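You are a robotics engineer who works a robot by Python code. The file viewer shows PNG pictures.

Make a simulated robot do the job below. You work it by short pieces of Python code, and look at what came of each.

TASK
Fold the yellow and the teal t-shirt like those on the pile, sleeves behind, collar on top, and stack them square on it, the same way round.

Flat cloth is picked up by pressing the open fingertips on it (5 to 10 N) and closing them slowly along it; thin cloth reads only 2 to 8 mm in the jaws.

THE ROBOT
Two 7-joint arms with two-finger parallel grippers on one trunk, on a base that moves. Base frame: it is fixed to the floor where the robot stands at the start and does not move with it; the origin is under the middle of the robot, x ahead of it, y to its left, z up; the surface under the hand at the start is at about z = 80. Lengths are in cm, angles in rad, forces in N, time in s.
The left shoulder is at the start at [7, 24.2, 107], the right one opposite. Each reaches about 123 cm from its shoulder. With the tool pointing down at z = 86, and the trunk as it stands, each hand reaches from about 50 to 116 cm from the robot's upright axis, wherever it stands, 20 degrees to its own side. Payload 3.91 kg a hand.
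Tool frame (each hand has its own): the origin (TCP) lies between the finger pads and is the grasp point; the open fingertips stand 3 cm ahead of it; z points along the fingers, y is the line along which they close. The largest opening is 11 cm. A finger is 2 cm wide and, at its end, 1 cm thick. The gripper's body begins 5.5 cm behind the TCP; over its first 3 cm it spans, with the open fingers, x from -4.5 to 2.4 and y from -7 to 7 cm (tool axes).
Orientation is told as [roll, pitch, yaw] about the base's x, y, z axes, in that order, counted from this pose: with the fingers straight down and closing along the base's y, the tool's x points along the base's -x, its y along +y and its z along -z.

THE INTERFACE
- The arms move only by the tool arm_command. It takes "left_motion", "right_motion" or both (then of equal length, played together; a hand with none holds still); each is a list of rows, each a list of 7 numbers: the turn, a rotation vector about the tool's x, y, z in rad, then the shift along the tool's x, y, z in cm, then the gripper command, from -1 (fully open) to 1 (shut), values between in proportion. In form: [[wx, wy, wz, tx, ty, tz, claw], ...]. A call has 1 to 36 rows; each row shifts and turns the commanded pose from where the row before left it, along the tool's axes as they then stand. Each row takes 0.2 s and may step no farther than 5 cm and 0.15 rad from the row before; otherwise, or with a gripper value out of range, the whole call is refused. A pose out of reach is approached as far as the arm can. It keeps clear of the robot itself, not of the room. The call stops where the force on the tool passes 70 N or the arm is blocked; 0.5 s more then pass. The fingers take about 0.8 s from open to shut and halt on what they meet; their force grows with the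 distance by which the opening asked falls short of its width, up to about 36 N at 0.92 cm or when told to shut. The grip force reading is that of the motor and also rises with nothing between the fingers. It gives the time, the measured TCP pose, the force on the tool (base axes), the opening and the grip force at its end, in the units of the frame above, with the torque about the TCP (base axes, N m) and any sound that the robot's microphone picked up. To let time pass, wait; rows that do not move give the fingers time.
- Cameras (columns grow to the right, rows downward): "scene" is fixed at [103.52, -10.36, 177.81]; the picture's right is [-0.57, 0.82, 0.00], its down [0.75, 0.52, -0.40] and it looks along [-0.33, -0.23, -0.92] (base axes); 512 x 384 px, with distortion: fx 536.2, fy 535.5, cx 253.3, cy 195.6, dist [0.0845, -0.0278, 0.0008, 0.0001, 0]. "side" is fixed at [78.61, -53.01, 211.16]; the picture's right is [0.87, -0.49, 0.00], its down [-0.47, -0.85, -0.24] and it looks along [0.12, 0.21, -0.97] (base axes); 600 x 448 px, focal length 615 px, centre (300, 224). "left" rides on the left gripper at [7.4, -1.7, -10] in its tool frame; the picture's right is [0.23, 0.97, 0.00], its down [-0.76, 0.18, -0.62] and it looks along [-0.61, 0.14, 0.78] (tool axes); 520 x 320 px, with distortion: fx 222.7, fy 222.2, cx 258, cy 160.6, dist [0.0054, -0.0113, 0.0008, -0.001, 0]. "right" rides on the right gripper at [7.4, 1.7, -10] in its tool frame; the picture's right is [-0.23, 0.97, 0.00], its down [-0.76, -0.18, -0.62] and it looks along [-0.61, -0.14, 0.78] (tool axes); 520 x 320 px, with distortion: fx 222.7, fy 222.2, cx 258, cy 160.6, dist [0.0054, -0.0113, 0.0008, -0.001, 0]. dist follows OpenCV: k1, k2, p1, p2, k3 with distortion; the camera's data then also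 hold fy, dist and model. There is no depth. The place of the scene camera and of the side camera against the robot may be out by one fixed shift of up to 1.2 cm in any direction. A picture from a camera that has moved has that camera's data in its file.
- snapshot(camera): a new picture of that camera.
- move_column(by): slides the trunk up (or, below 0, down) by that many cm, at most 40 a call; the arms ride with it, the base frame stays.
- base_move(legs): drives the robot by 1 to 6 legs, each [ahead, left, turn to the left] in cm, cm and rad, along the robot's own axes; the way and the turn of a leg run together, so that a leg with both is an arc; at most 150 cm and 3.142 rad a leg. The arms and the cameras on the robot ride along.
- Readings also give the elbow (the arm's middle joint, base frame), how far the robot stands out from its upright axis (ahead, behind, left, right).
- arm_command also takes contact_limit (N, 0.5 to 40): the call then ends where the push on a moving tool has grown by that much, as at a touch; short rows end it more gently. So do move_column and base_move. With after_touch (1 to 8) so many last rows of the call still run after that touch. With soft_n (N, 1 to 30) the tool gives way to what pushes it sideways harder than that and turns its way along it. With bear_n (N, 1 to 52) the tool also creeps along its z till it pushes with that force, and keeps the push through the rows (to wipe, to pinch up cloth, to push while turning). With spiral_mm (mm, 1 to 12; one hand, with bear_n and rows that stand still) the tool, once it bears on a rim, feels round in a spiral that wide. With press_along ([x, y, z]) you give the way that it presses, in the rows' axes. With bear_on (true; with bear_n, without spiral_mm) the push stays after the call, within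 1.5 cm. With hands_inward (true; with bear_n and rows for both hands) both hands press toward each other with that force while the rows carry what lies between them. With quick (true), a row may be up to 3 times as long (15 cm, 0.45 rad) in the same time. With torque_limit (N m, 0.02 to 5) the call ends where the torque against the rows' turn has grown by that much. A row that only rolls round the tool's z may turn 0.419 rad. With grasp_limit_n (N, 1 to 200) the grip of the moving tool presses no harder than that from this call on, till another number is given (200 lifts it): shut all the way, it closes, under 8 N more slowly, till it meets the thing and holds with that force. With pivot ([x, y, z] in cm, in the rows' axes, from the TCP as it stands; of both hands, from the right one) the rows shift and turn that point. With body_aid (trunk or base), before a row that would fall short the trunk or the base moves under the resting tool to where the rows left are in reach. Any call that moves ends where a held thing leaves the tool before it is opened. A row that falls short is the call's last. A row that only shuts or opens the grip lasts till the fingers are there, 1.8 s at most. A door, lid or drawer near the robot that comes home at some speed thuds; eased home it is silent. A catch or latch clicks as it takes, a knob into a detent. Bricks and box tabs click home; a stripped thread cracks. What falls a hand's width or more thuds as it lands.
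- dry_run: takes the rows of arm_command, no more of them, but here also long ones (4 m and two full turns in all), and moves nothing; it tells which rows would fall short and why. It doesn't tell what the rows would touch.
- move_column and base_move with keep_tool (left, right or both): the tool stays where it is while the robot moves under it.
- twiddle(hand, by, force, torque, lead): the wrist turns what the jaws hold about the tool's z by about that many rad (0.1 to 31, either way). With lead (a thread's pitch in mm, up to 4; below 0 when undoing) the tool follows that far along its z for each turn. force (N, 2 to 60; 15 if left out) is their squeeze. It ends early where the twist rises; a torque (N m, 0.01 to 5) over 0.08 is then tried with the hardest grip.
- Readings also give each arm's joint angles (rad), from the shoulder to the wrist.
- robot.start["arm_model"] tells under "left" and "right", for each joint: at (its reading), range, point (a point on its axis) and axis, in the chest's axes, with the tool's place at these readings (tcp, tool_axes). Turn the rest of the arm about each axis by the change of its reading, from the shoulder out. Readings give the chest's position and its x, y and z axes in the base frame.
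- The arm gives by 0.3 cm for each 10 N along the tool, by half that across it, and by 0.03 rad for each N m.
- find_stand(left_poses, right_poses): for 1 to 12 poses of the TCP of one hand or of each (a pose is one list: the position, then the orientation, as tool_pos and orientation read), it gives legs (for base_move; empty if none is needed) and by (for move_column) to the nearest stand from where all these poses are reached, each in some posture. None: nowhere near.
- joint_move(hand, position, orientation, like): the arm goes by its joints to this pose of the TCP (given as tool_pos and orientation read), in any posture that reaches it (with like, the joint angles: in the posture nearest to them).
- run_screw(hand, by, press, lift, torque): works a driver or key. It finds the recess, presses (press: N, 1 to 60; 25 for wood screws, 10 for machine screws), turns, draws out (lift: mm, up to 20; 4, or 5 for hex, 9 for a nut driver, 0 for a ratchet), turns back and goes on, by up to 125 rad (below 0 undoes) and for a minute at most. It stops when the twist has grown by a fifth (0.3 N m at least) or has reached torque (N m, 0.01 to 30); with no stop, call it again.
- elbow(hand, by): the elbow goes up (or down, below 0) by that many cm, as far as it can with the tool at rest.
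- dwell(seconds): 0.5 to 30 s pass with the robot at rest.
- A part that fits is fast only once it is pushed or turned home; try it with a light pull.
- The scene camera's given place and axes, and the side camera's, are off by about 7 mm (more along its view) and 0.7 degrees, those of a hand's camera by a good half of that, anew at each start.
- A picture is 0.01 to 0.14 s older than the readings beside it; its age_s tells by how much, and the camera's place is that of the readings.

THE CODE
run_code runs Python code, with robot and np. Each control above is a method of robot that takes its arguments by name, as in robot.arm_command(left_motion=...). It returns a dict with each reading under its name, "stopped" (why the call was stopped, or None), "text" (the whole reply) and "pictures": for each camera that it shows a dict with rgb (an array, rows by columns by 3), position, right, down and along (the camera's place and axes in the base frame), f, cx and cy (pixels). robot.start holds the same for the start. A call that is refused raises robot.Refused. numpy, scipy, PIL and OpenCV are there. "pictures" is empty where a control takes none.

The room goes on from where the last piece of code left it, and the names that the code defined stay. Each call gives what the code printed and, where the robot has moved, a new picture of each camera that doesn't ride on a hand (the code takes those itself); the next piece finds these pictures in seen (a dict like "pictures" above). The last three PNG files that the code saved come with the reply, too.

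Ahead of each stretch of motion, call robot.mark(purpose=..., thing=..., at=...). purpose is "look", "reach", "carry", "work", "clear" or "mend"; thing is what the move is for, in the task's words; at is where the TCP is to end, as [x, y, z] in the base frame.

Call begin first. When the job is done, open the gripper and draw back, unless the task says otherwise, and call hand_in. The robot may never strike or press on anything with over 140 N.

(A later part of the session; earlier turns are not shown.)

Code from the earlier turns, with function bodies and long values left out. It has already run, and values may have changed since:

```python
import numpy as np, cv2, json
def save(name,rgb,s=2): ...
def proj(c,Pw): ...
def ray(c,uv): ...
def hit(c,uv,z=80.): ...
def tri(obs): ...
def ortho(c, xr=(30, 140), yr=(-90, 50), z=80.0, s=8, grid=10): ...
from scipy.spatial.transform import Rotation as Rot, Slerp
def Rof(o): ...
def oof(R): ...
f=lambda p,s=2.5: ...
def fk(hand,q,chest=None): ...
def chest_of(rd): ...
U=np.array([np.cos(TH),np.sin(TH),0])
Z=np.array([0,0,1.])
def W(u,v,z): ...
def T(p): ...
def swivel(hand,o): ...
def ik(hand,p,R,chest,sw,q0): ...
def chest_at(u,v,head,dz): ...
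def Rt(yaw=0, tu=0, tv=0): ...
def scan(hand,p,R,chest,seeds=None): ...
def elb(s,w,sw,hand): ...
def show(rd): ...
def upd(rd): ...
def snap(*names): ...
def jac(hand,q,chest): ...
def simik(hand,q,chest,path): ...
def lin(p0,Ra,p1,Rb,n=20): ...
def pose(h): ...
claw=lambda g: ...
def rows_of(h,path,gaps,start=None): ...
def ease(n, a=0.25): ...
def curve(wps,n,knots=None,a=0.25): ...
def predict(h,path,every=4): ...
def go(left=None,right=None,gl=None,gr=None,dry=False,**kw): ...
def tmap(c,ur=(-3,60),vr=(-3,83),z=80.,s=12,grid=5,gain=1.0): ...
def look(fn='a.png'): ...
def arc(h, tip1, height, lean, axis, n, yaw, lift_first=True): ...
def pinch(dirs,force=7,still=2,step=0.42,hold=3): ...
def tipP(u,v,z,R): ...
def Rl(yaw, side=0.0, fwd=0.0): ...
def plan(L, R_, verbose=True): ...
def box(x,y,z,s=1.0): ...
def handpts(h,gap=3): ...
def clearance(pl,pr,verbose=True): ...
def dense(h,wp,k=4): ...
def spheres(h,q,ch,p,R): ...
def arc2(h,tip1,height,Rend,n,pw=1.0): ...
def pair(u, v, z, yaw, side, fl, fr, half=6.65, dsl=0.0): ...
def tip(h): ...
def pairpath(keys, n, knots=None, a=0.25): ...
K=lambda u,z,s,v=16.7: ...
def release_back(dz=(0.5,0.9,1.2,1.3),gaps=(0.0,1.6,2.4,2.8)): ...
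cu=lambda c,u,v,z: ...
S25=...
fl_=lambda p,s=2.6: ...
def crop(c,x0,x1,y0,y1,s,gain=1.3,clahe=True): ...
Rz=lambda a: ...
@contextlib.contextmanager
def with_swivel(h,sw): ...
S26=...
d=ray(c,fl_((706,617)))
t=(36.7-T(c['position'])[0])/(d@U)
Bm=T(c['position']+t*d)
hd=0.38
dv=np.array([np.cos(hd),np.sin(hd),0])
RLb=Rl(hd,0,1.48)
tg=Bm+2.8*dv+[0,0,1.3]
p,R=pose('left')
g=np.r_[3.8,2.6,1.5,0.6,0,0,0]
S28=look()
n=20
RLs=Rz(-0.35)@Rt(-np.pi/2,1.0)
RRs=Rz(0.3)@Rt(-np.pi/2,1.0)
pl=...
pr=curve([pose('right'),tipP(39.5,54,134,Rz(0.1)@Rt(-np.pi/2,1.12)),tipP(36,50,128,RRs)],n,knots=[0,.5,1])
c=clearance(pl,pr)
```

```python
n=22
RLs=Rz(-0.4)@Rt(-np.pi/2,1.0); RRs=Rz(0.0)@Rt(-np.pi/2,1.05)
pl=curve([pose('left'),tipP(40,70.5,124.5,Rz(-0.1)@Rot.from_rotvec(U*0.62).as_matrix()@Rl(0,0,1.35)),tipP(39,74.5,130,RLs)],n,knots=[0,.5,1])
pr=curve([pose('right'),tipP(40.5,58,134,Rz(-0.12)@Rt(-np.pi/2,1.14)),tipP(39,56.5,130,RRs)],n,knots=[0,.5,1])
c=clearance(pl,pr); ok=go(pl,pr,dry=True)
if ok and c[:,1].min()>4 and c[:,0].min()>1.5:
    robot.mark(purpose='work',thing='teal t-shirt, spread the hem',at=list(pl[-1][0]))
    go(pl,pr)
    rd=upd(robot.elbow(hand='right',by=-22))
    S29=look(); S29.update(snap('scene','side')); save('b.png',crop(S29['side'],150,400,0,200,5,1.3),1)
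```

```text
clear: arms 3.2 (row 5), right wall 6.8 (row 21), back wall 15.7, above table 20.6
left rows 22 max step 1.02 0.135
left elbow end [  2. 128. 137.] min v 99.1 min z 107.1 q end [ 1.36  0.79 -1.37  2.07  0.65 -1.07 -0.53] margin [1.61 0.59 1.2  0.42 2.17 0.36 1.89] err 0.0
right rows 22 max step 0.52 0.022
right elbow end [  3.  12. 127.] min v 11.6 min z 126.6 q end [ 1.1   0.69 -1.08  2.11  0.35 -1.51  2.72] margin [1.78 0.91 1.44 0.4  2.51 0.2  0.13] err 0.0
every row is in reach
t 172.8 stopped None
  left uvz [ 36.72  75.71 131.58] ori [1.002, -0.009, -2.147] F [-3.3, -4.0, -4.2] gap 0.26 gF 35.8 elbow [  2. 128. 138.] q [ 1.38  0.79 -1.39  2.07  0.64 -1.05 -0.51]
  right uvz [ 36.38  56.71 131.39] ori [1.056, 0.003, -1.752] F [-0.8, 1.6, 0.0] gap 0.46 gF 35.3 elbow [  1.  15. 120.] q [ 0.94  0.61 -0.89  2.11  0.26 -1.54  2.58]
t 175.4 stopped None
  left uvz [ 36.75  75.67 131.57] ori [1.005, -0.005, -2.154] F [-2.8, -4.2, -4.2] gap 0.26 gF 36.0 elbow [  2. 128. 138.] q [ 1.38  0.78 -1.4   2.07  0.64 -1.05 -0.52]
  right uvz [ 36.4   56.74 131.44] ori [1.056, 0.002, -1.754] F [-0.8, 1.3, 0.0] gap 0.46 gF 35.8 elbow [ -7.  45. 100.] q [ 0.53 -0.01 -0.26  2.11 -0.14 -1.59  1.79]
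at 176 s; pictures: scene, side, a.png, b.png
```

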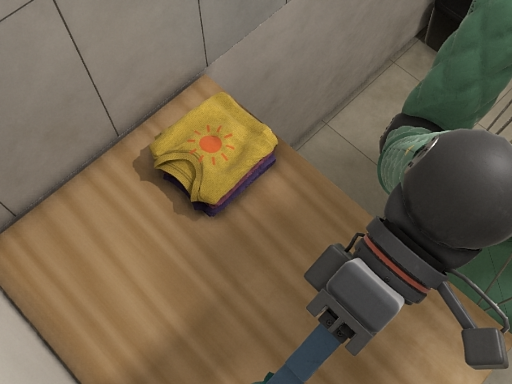

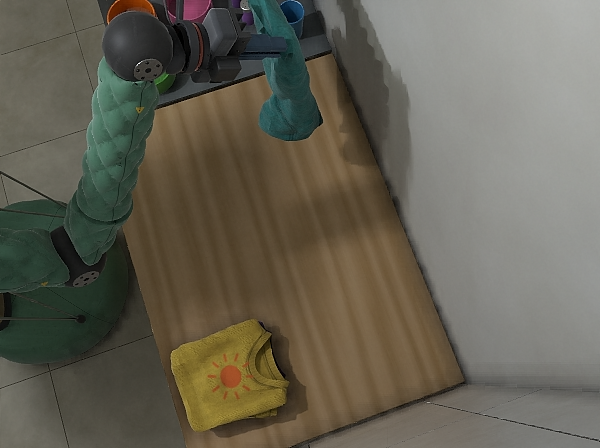

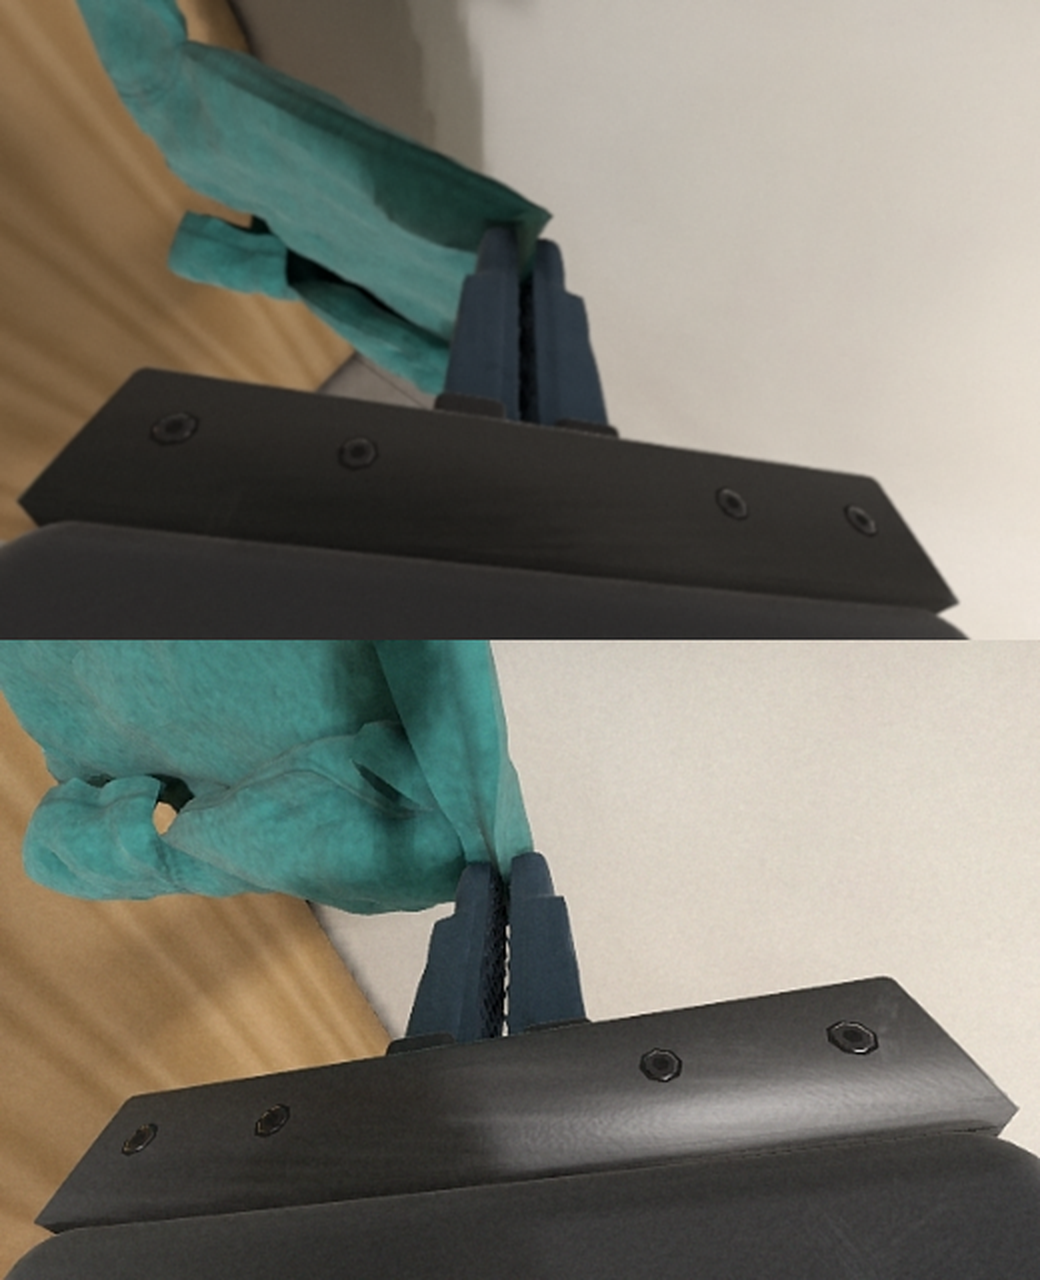

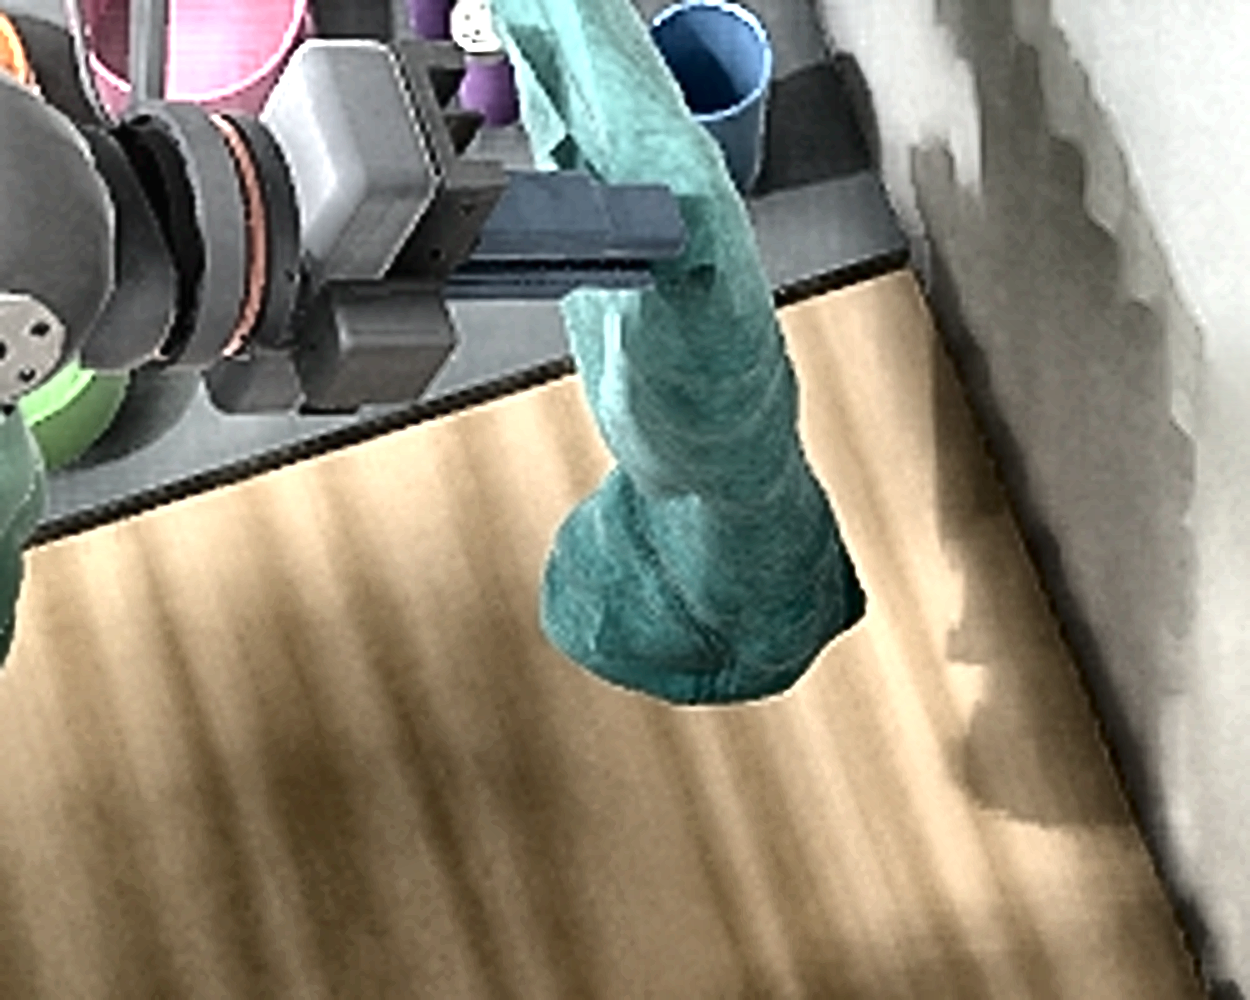

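```python
save('a.png',crop(S29['right'],0,270,0,160,5,1.1),1)
save('b.png',crop(S29['left'],20,280,0,210,4.6,1.2),1)
save('c.png',np.hstack([crop(S26['right'],0,90,0,130,7,1.1),crop(S25['right'],0,90,0,130,7,1.1)]),1)
```

```text
at 176 s; pictures: a.png, b.png, c.png
```

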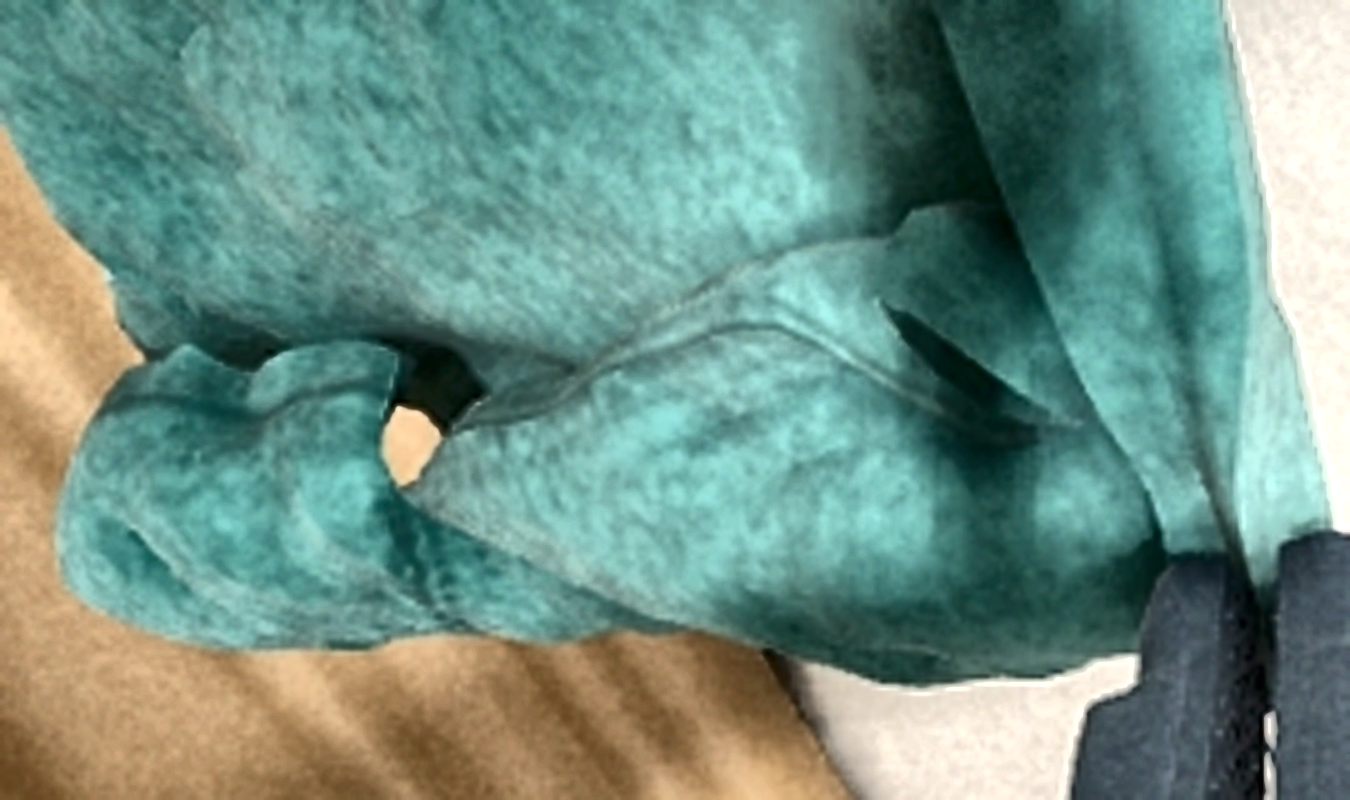

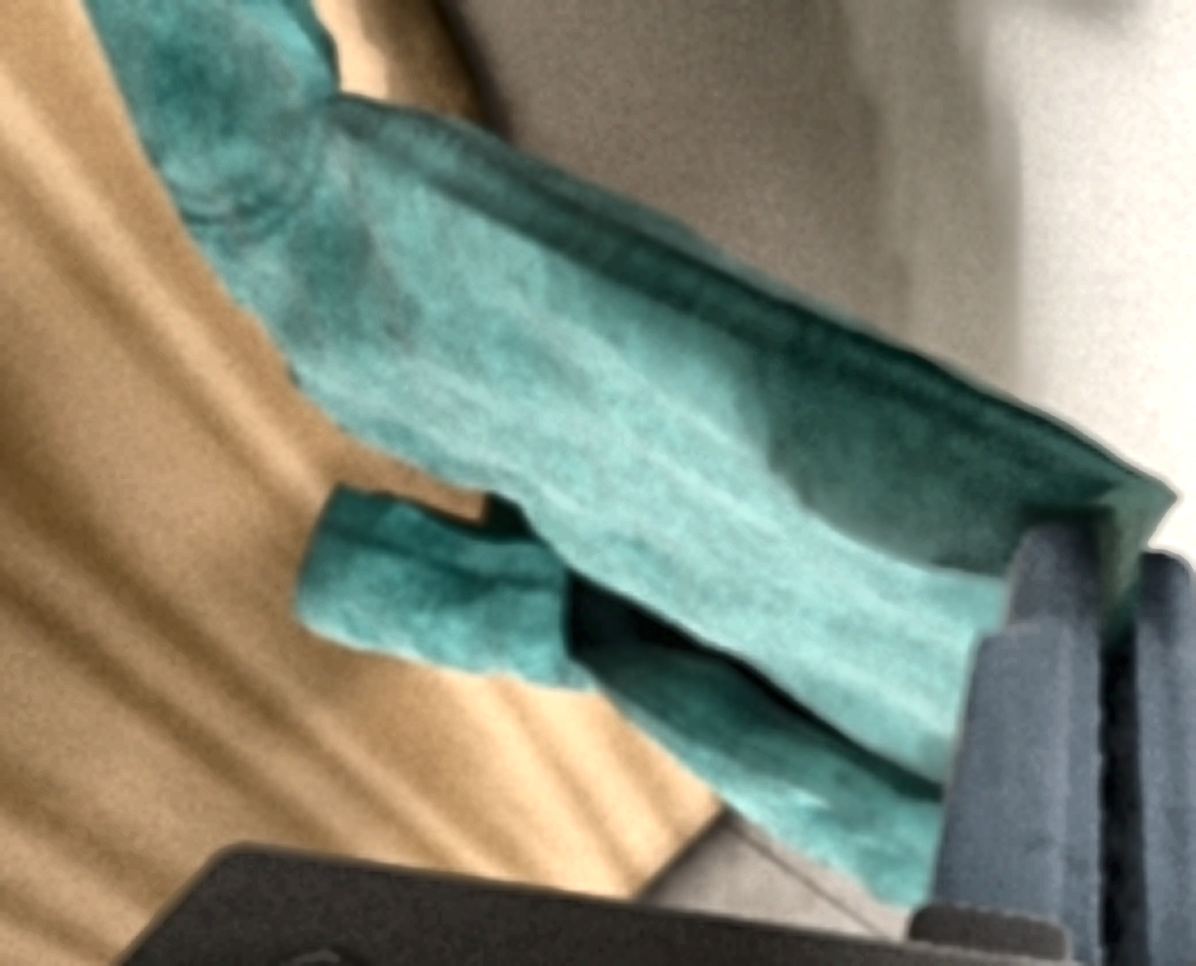

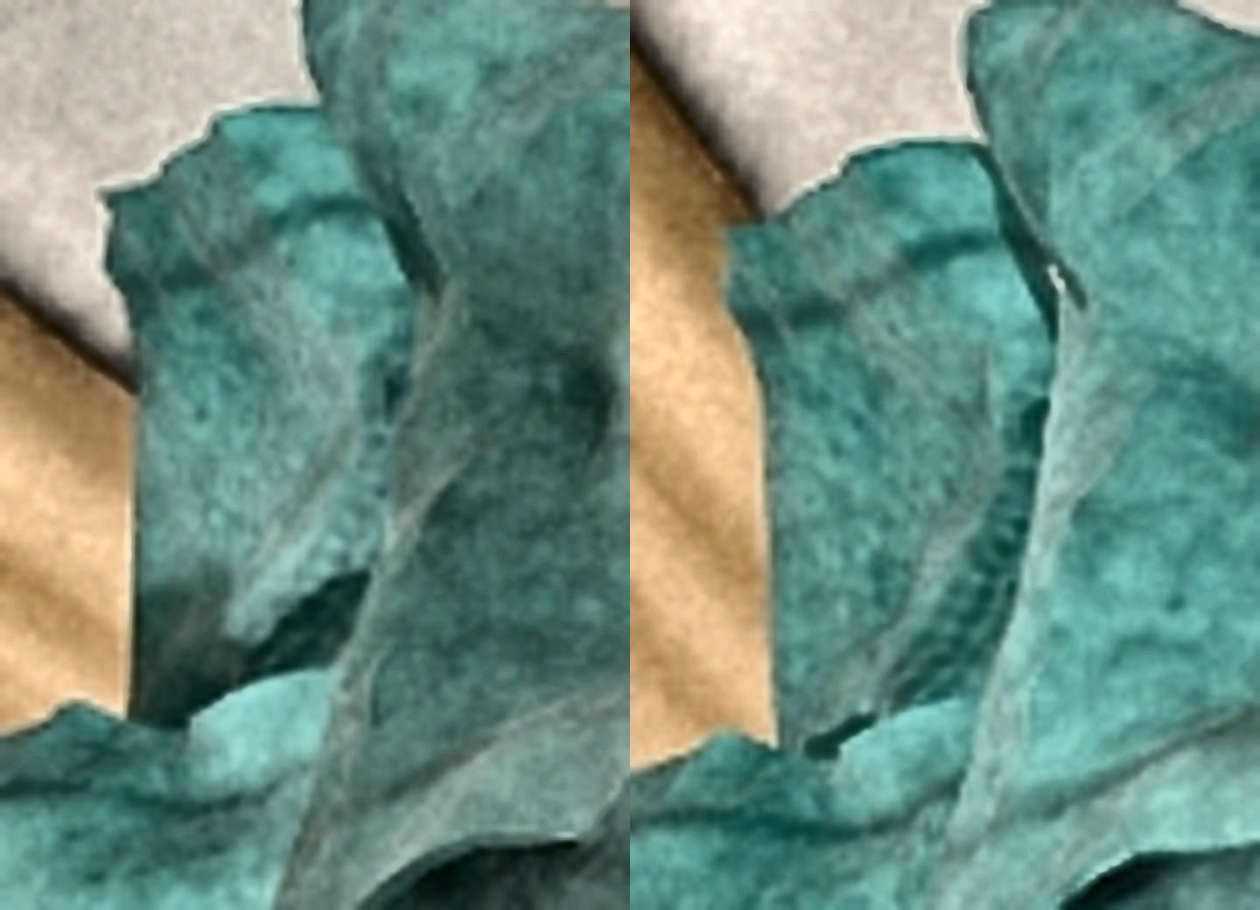

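```python
n=12
RLs=Rz(-0.5)@Rt(-np.pi/2,1.0)
pl=curve([pose('left'),tipP(38,68,136,RLs),tipP(37,59,139,RLs)],n)
pr=curve([pose('right'),tipP(38,53,128,Rz(0.15)@Rt(-np.pi/2,1.05)),tipP(37,48.5,126,Rz(0.35)@Rt(-np.pi/2,1.05))],n)
print([round(float(np.linalg.norm((a[0]+3*a[1][:,2])-(b[0]+3*b[1][:,2]))),1) for a,b in zip(pl,pr)])
pe,Re=pr[-1]; m=19
RRa=Rl(0.75,0,1.4)
pr2=[(pe,Re)]*3+curve([(pe,Re),(pe-6*Re[:,2]-1.5*Z,Re),tipP(24,40,114,RRa)],m,knots=[0,.22,1],a=0.15)
PL=pl+[pl[-1]]*len(pr2); PR=pr+pr2; g=np.r_[np.zeros(n),1.5,3,4.2,np.full(m,5.)]
c=clearance(PL,PR); ok=go(PL,PR,None,g,dry=True)
```

```text
[17.8, 17.6, 17.4, 17.3, 17.3, 17.2, 17.1, 17.1, 17.0, 16.9, 16.8, 16.7]
clear: arms 5.9 (row 11), right wall -8.6 (row 33), back wall 17.5, above table 10.5
left rows 34 max step 1.89 0.02
left elbow end [ 11. 116. 143.] min v 116.1 min z 138.3 q end [ 1.51  0.52 -1.37  1.99  0.75 -1.19 -0.51] margin [1.45 0.92 1.17 0.44 2.09 0.82 2.43] err 0.0
right rows 34 max step 2.06 0.133
right elbow end [-34.  -4. 119.] min v -3.8 min z 97.0 q end [-0.    1.1  -0.32  2.17  1.35 -0.21 -0.35] margin [1.1  0.39 2.25 0.17 1.51 0.41 1.22] err 0.0
every row is in reach
at 177 s; pictures: scene, side
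```

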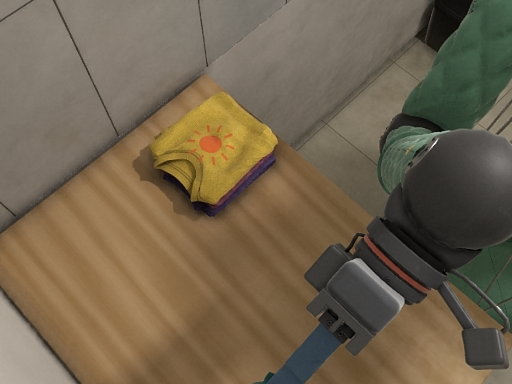

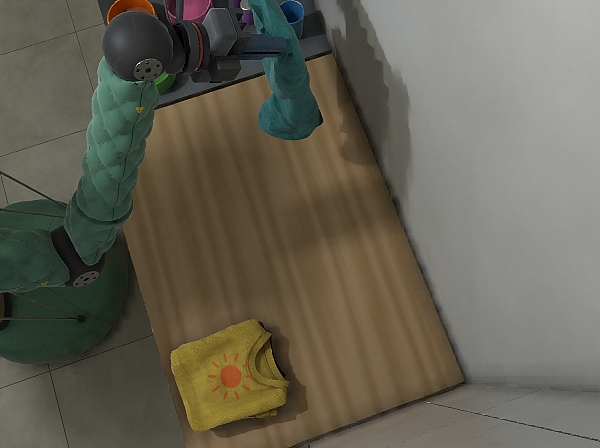

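```python
def mk(vl,ua,va,ha,za=114):
    n=10
    pl=curve([pose('left'),tipP(40,vl+4,136,RLs),tipP(40,vl,139,RLs)],n)
    pr=curve([pose('right'),tipP(40,(56.5+vl-10.5)/2,128,Rz(0.05)@Rt(-np.pi/2,1.05)),tipP(40,vl-10.5,126,Rz(0.15)@Rt(-np.pi/2,1.05))],n)
    pe,Re=pr[-1]; m=19
    pr2=[(pe,Re)]*3+curve([(pe,Re),(pe-6*Re[:,2]-1.5*Z,Re),tipP(ua,va,za,Rl(ha,0,1.35))],m,knots=[0,.22,1],a=0.15)
    return pl+[pl[-1]]*len(pr2),pr+pr2,np.r_[np.zeros(n),1.5,3,4.2,np.full(m,5.)]
for a in [(66,25,53,0.4),(68,26,55,0.4),(68,27,54,0.6)]:
    PL,PR,g=mk(*a); c=clearance(PL,PR); predict('right',PR)
print([round(float(np.linalg.norm((a[0]+3*a[1][:,2])-(b[0]+3*b[1][:,2]))),1) for a,b in zip(PL[:10],PR)])
```

```text
clear: arms 3.8 (row 9), right wall 2.0 (row 31), back wall 16.5, above table 10.9
right elbow end [-26.   7. 107.] min v 6.8 min z 97.4 q end [ 0.21  0.79 -0.6   2.31 -0.02 -0.76  0.81] margin [1.36 0.39 1.97 0.15 2.73 0.41 1.22] err 0.0
clear: arms 3.8 (row 9), right wall 3.1 (row 31), back wall 16.5, above table 11.0
right elbow end [-24.   8. 107.] min v 7.9 min z 97.5 q end [ 0.26  0.77 -0.66  2.29 -0.05 -0.78  0.83] margin [1.42 0.39 1.91 0.16 2.72 0.41 1.22] err 0.0
clear: arms 3.8 (row 9), right wall -0.9 (row 31), back wall 16.5, above table 10.8
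right elbow end [-23.   4. 111.] min v 3.9 min z 97.3 q end [ 0.31  0.87 -0.66  2.24  0.24 -0.55  0.66] margin [1.43 0.39 1.91 0.19 2.62 0.41 1.22] err 0.0
[17.8, 17.6, 17.4, 17.3, 17.2, 17.1, 17.0, 16.9, 16.7, 16.7]
at 177 s; pictures: none, as the robot has not moved
```

```python
n=10; vl=65
pl=curve([pose('left'),tipP(40,vl+4.5,136,RLs),tipP(40,vl,139,RLs)],n)
pr=curve([pose('right'),tipP(40,55.5,128,Rz(0.05)@Rt(-np.pi/2,1.05)),tipP(40,vl-10.5,126,Rz(0.15)@Rt(-np.pi/2,1.05))],n)
pe,Re=pr[-1]; m=14
pr2=[(pe,Re)]*3+curve([(pe,Re),(pe-6*Re[:,2]-1.5*Z,Re),tipP(26,56,113,Rz(0.42)@Rt(-np.pi/2,1.45))],m,knots=[0,.3,1],a=0.2)
PL=pl+[pl[-1]]*len(pr2); PR=pr+pr2; g=np.r_[np.zeros(n),1.5,3,4.2,np.full(m,5.)]
c=clearance(PL,PR); ok=go(PL,PR,None,g,dry=True)
if ok and c[:,1].min()>6 and c[:,0].min()>1.5:
    robot.mark(purpose='mend',thing='teal t-shirt, let go of the pleat and take the true hem corner',at=list(PR[-1][0]))
    go(PL[:n],PR[:n]); go(None,PR[n:],None,g[n:])
    S30=look(); S30.update(snap('scene','side'))
    save('b.png',np.rot90(crop(S30['right'],0,520,0,220,2.5,1.1),1),1)
```

```text
clear: arms 3.8 (row 9), right wall 28.4 (row 26), back wall 16.5, above table 5.2
left rows 27 max step 1.65 0.02
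left elbow end [  8. 121. 143.] min v 120.8 min z 138.3 q end [ 1.51  0.62 -1.37  1.98  0.81 -1.1  -0.59] margin [1.46 1.02 1.17 0.45 2.06 0.9  2.39] err 0.0
right rows 27 max step 3.06 0.057
right elbow end [-36.  33.  92.] min v 33.2 min z 91.7 q end [-0.05  0.21 -0.19  2.26  0.36 -0.71  1.47] margin [1.1  0.39 2.31 0.19 2.51 0.41 1.22] err 0.0
every row is in reach
t 179.5 stopped None
  left uvz [ 37.85  66.24 140.48] ori [1.0, -0.003, -2.245] F [-3.1, -3.5, -7.7] gap 0.26 gF 35.8 elbow [  8. 121. 143.] q [ 1.5   0.62 -1.36  1.98  0.79 -1.1  -0.59]
  right uvz [ 37.37  54.08 127.54] ori [1.052, -0.002, -1.597] F [-0.2, 1.8, 3.8] gap 0.46 gF 36.2 elbow [-10.  42.  98.] q [ 0.47  0.05 -0.19  2.1   0.07 -1.49  1.68]
t 184.6 stopped None
  left uvz [ 37.8   66.23 140.59] ori [1.0, -0.003, -2.245] F [-3.1, -2.4, -4.4] gap 0.26 gF 35.7 elbow [  8. 121. 143.] q [ 1.5   0.62 -1.36  1.98  0.79 -1.1  -0.59]
  right uvz [ 23.2   54.81 113.44] ori [1.445, 0.004, -1.332] F [-0.6, -0.3, 0.5] gap 4.95 gF 0.0 elbow [-36.  33.  92.] q [-0.04  0.2  -0.19  2.25  0.35 -0.71  1.47]
at 185 s; pictures: scene, side, a.png, b.png
```

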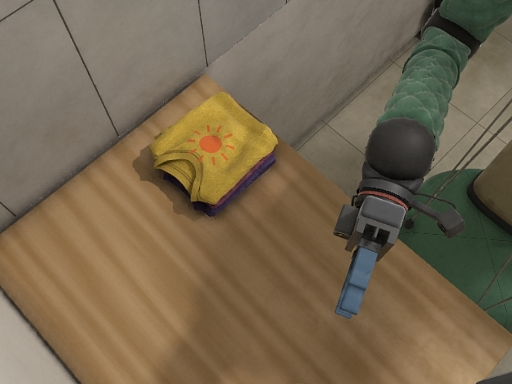

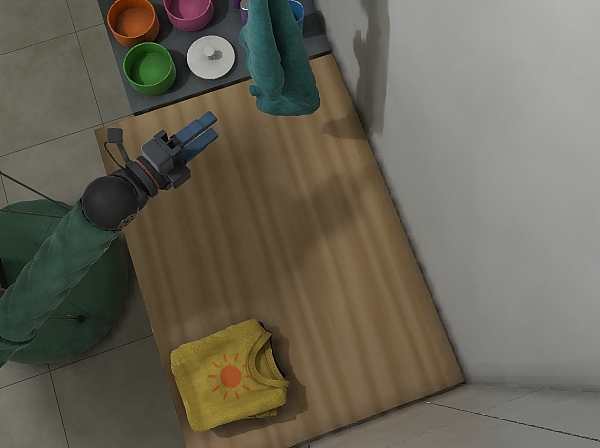

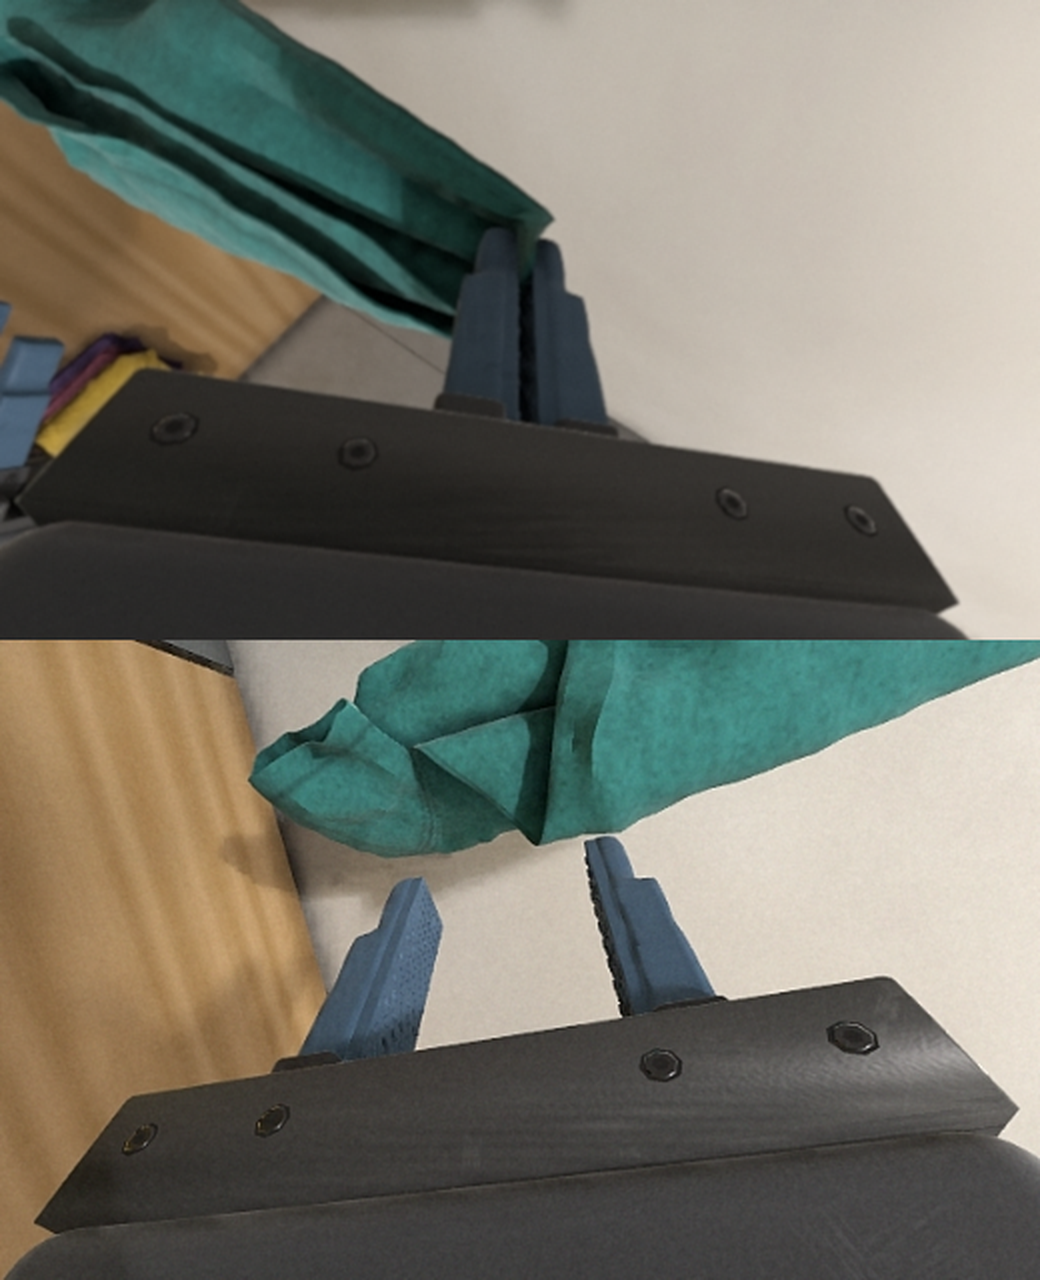

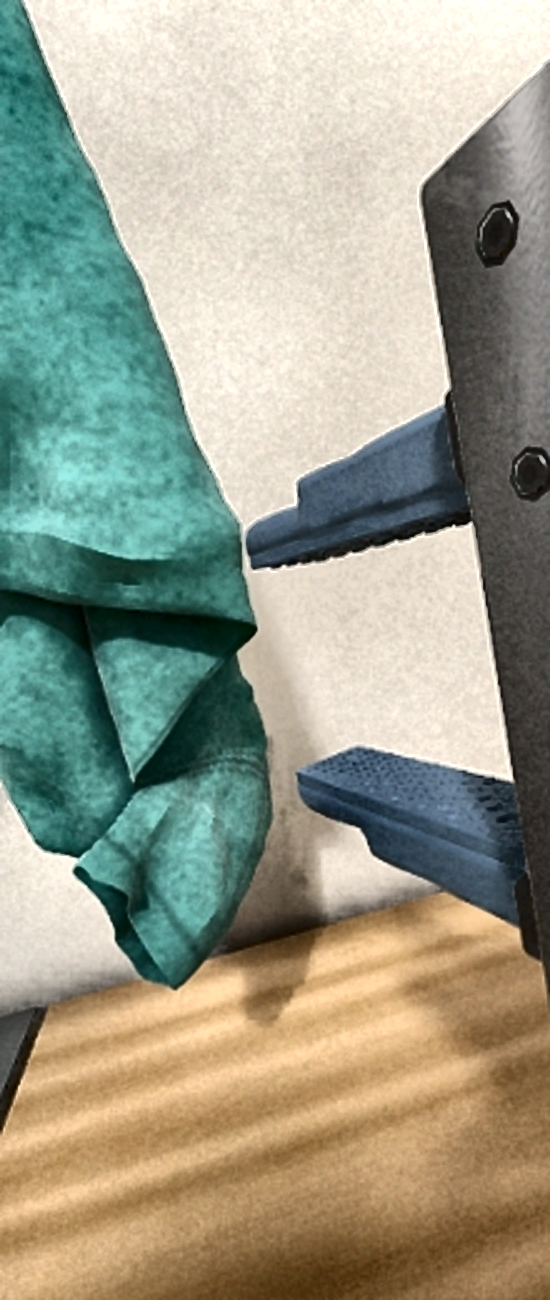

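```python
save('a.png',crop(S30['left'],0,200,0,160,6,1.2),1)
save('b.png',crop(S30['side'],220,340,0,130,8,1.3),1)
for t in (28,31,34): print(T(S30['left']['position']+t*(lambda d:d/np.linalg.norm(d))(ray(S30['left'],(4,33)))).round(1))
p,e=tri([(S30['right'],np.array((269.,102.))),(S30['side'],np.array((251.,92.)))]); print('bend',T(p).round(1),e)
c=S30['right']; d=ray(c,(283,1)); print(T(c['position']).round(1),[T(c['position']+t*d).round(1) for t in (16,19,22)])
```

```text
[ 35.3  67.7 118.2]
[ 35.5  66.6 115.4]
[ 35.7  65.6 112.6]
bend [ 33.2  58.3 113.2] [array([ 2.7, -8.7]), array([1.2, 4.8])]
[ 11.3  57.6 116.4] [array([ 29.9,  64.4, 115.4]), array([ 33.3,  65.7, 115.2]), array([ 36.8,  66.9, 115.1])]
at 185 s; pictures: a.png, b.png
```

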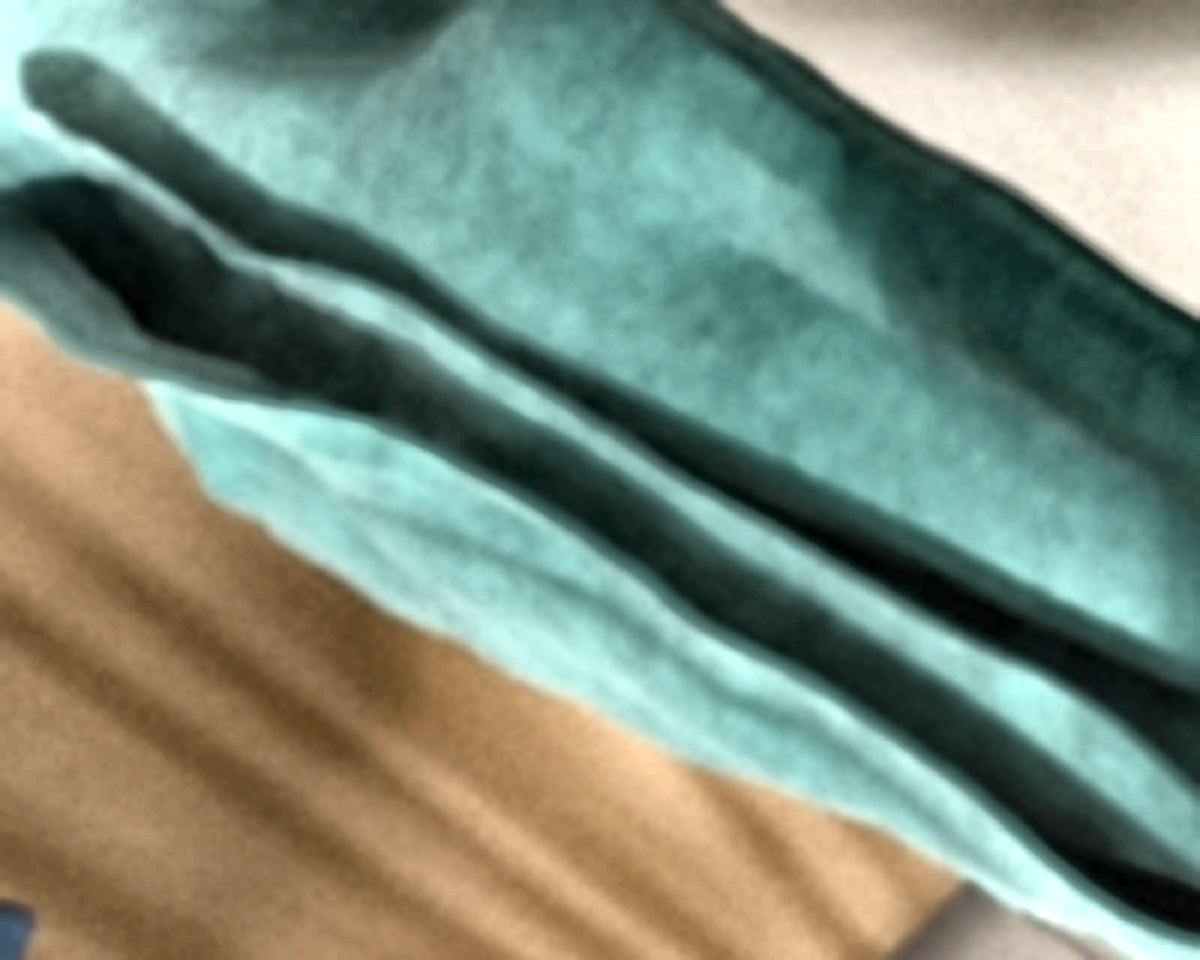

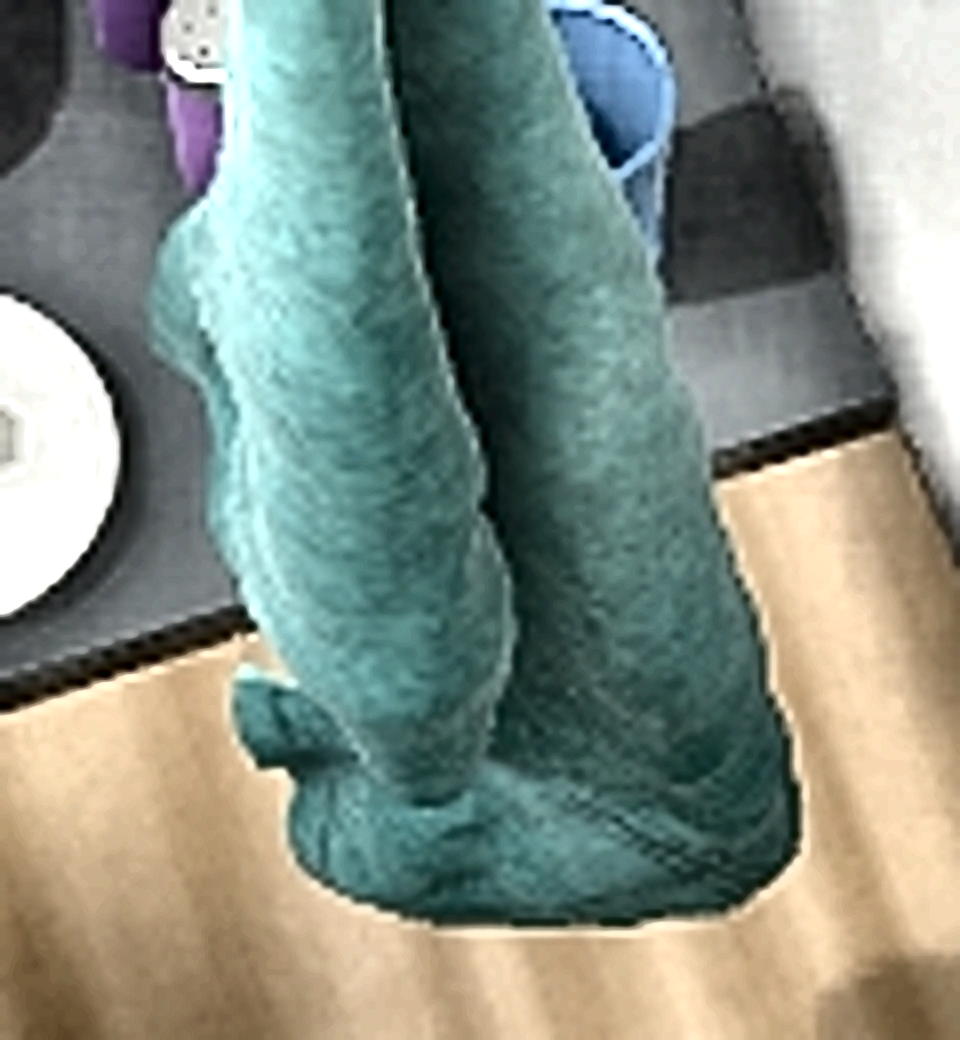

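```python
n=20
RL3=Rz(0.65)@Rt(-np.pi/2,0.95)
pl=curve([pose('left'),tipP(42,56,139,RL3)],n,a=0.35)
pr=curve([pose('right'),tipP(27,56,116.3,Rl(-0.3,0,1.45))],n)
c=clearance(pl,pr); ok=go(pl,pr,dry=True)
if ok and c[:,1].min()>6 and c[:,0].min()>1.5:
    go(pl,pr)
    S31=look(); S31.update(snap('scene','side'))
    save('a.png',np.clip(S31['right']['rgb'][::-1,::-1]*1.2,0,255),2.6); save('c.png',np.clip(S31['left']['rgb']*1.2,0,255),2.6)
```

```text
clear: arms 16.9 (row 8), right wall 28.5 (row 19), back wall 14.3, above table 5.2
left rows 20 max step 0.8 0.077
left elbow end [ 16.  94. 150.] min v 93.9 min z 142.9 q end [ 1.67  0.1  -1.54  1.53  0.77 -2.    0.28] margin [1.3  0.5  1.02 0.54 2.06 0.   2.42] err 0.0
right rows 20 max step 0.24 0.099
right elbow end [-26.  33.  93.] min v 33.3 min z 91.6 q end [ 0.17  0.23 -0.59  2.21 -0.82 -1.26  0.85] margin [1.11 0.58 1.98 0.22 2.05 0.74 1.53] err 0.0
every row is in reach
t 189.8 stopped None
  left uvz [ 40.02  54.37 140.71] ori [0.949, 0.0, -1.101] F [-2.2, -1.9, -1.0] gap 0.26 gF 36.0 elbow [ 16.  94. 148.] q [ 1.62  0.1  -1.5   1.54  0.7  -2.04  0.25]
  right uvz [ 24.12  56.91 116.63] ori [0.038, -1.449, -0.522] F [-1.5, 0.0, 0.7] gap 4.95 gF 0.1 elbow [-26.  34.  93.] q [ 0.16  0.22 -0.59  2.21 -0.84 -1.25  0.86]
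at 190 s; pictures: scene, side, a.png, c.png
```

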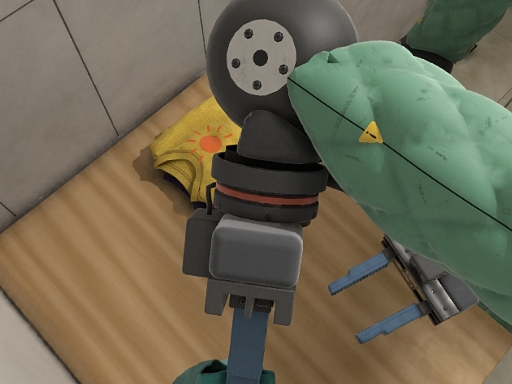

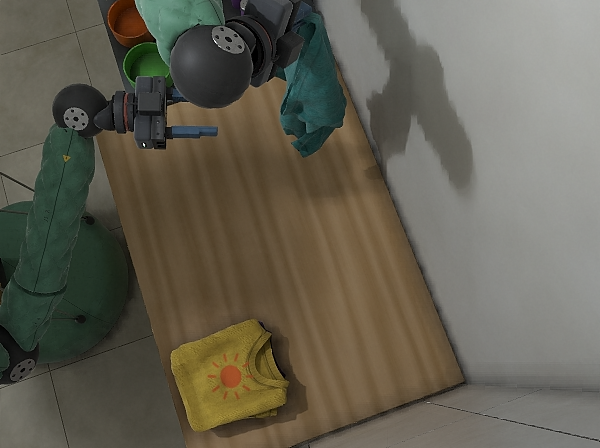

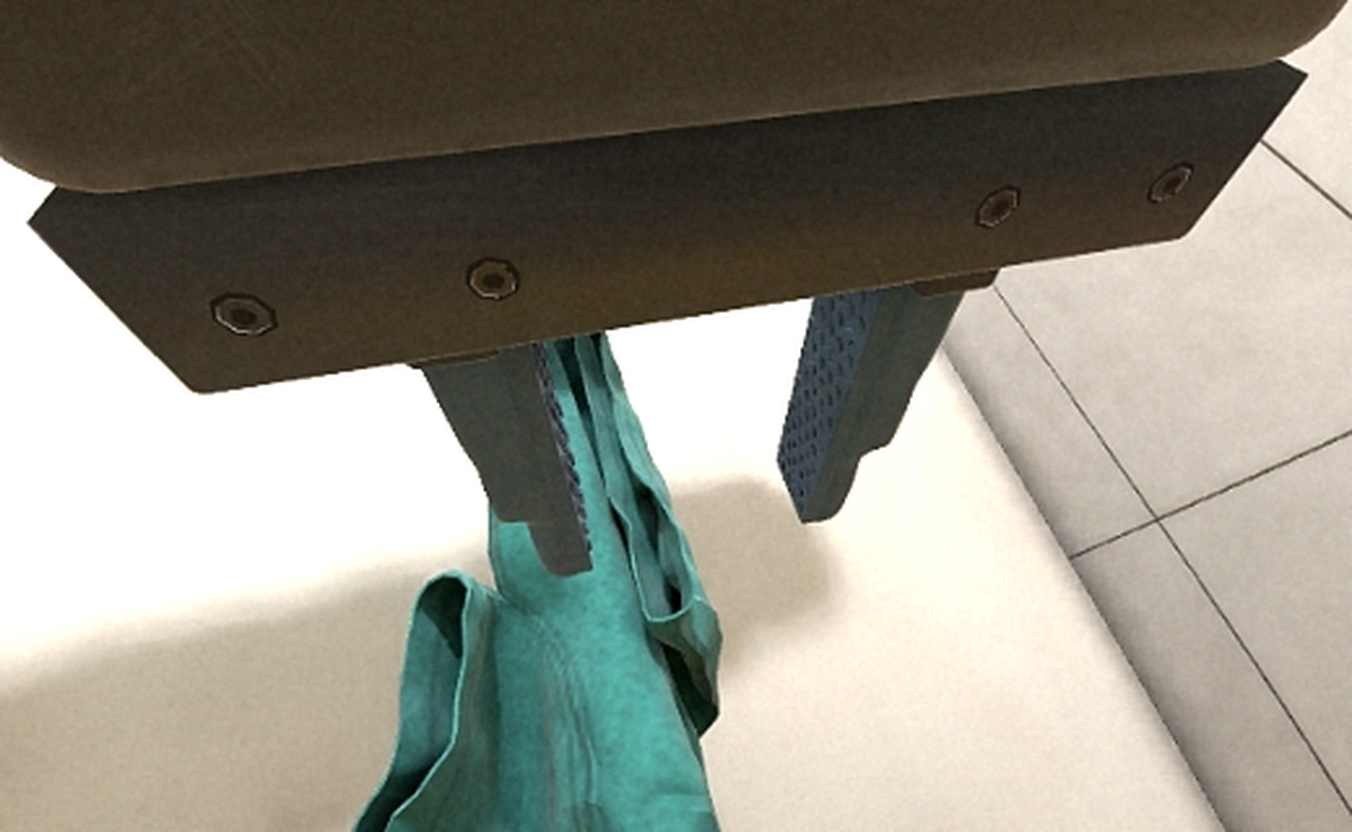

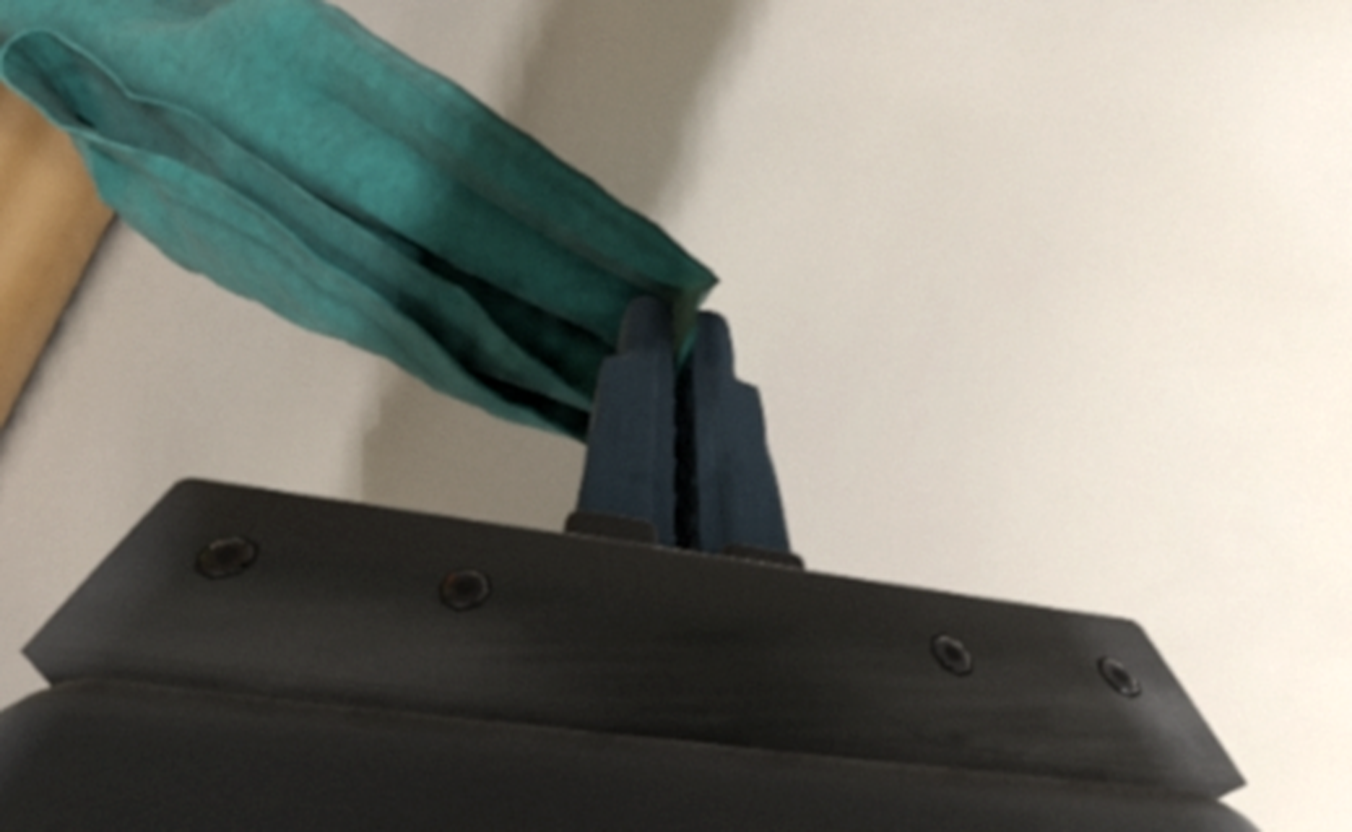

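```python
p,e=tri([(S31['right'],fl_((664,622))),(S31['left'],f((15,42),2.6))]); Am=T(p); print('A',Am.round(1),e,proj(S31['side'],p)[0].round(1))
c=S31['right']; d=ray(c,fl_((664,622))); t=(Am[0]-T(c['position'])[0])/(d@U); print('on right ray',T(c['position']+t*d).round(1))
for px in [(718,640),(715,720),(690,690)]:
    d=ray(c,fl_(px)); print(px,[T(c['position']+t*d).round(1) for t in (22,25,28)])
print(tip('right').round(1))
save('a.png',crop(S31['side'],255,365,0,170,6,1.3),1)
```

```text
A [ 37.3  53.2 115.5] [array([-1.5,  0.3]), array([ 1.6, -1.2])] [283.8 110.2]
on right ray [ 37.3  53.4 115.5]
(718, 640) [array([ 35.5,  52. , 114.1]), array([ 38.4,  50.7, 114.6]), array([ 41.3,  49.4, 115.1])]
(715, 720) [array([ 37.3,  52.2, 111.6]), array([ 40.4,  50.9, 111.8]), array([ 43.5,  49.6, 111.9])]
(690, 690) [array([ 36.9,  53. , 112.8]), array([ 40. ,  51.8, 113.1]), array([ 43.1,  50.6, 113.4])]
[ 27.   56.  116.3]
at 190 s; pictures: a.png
```

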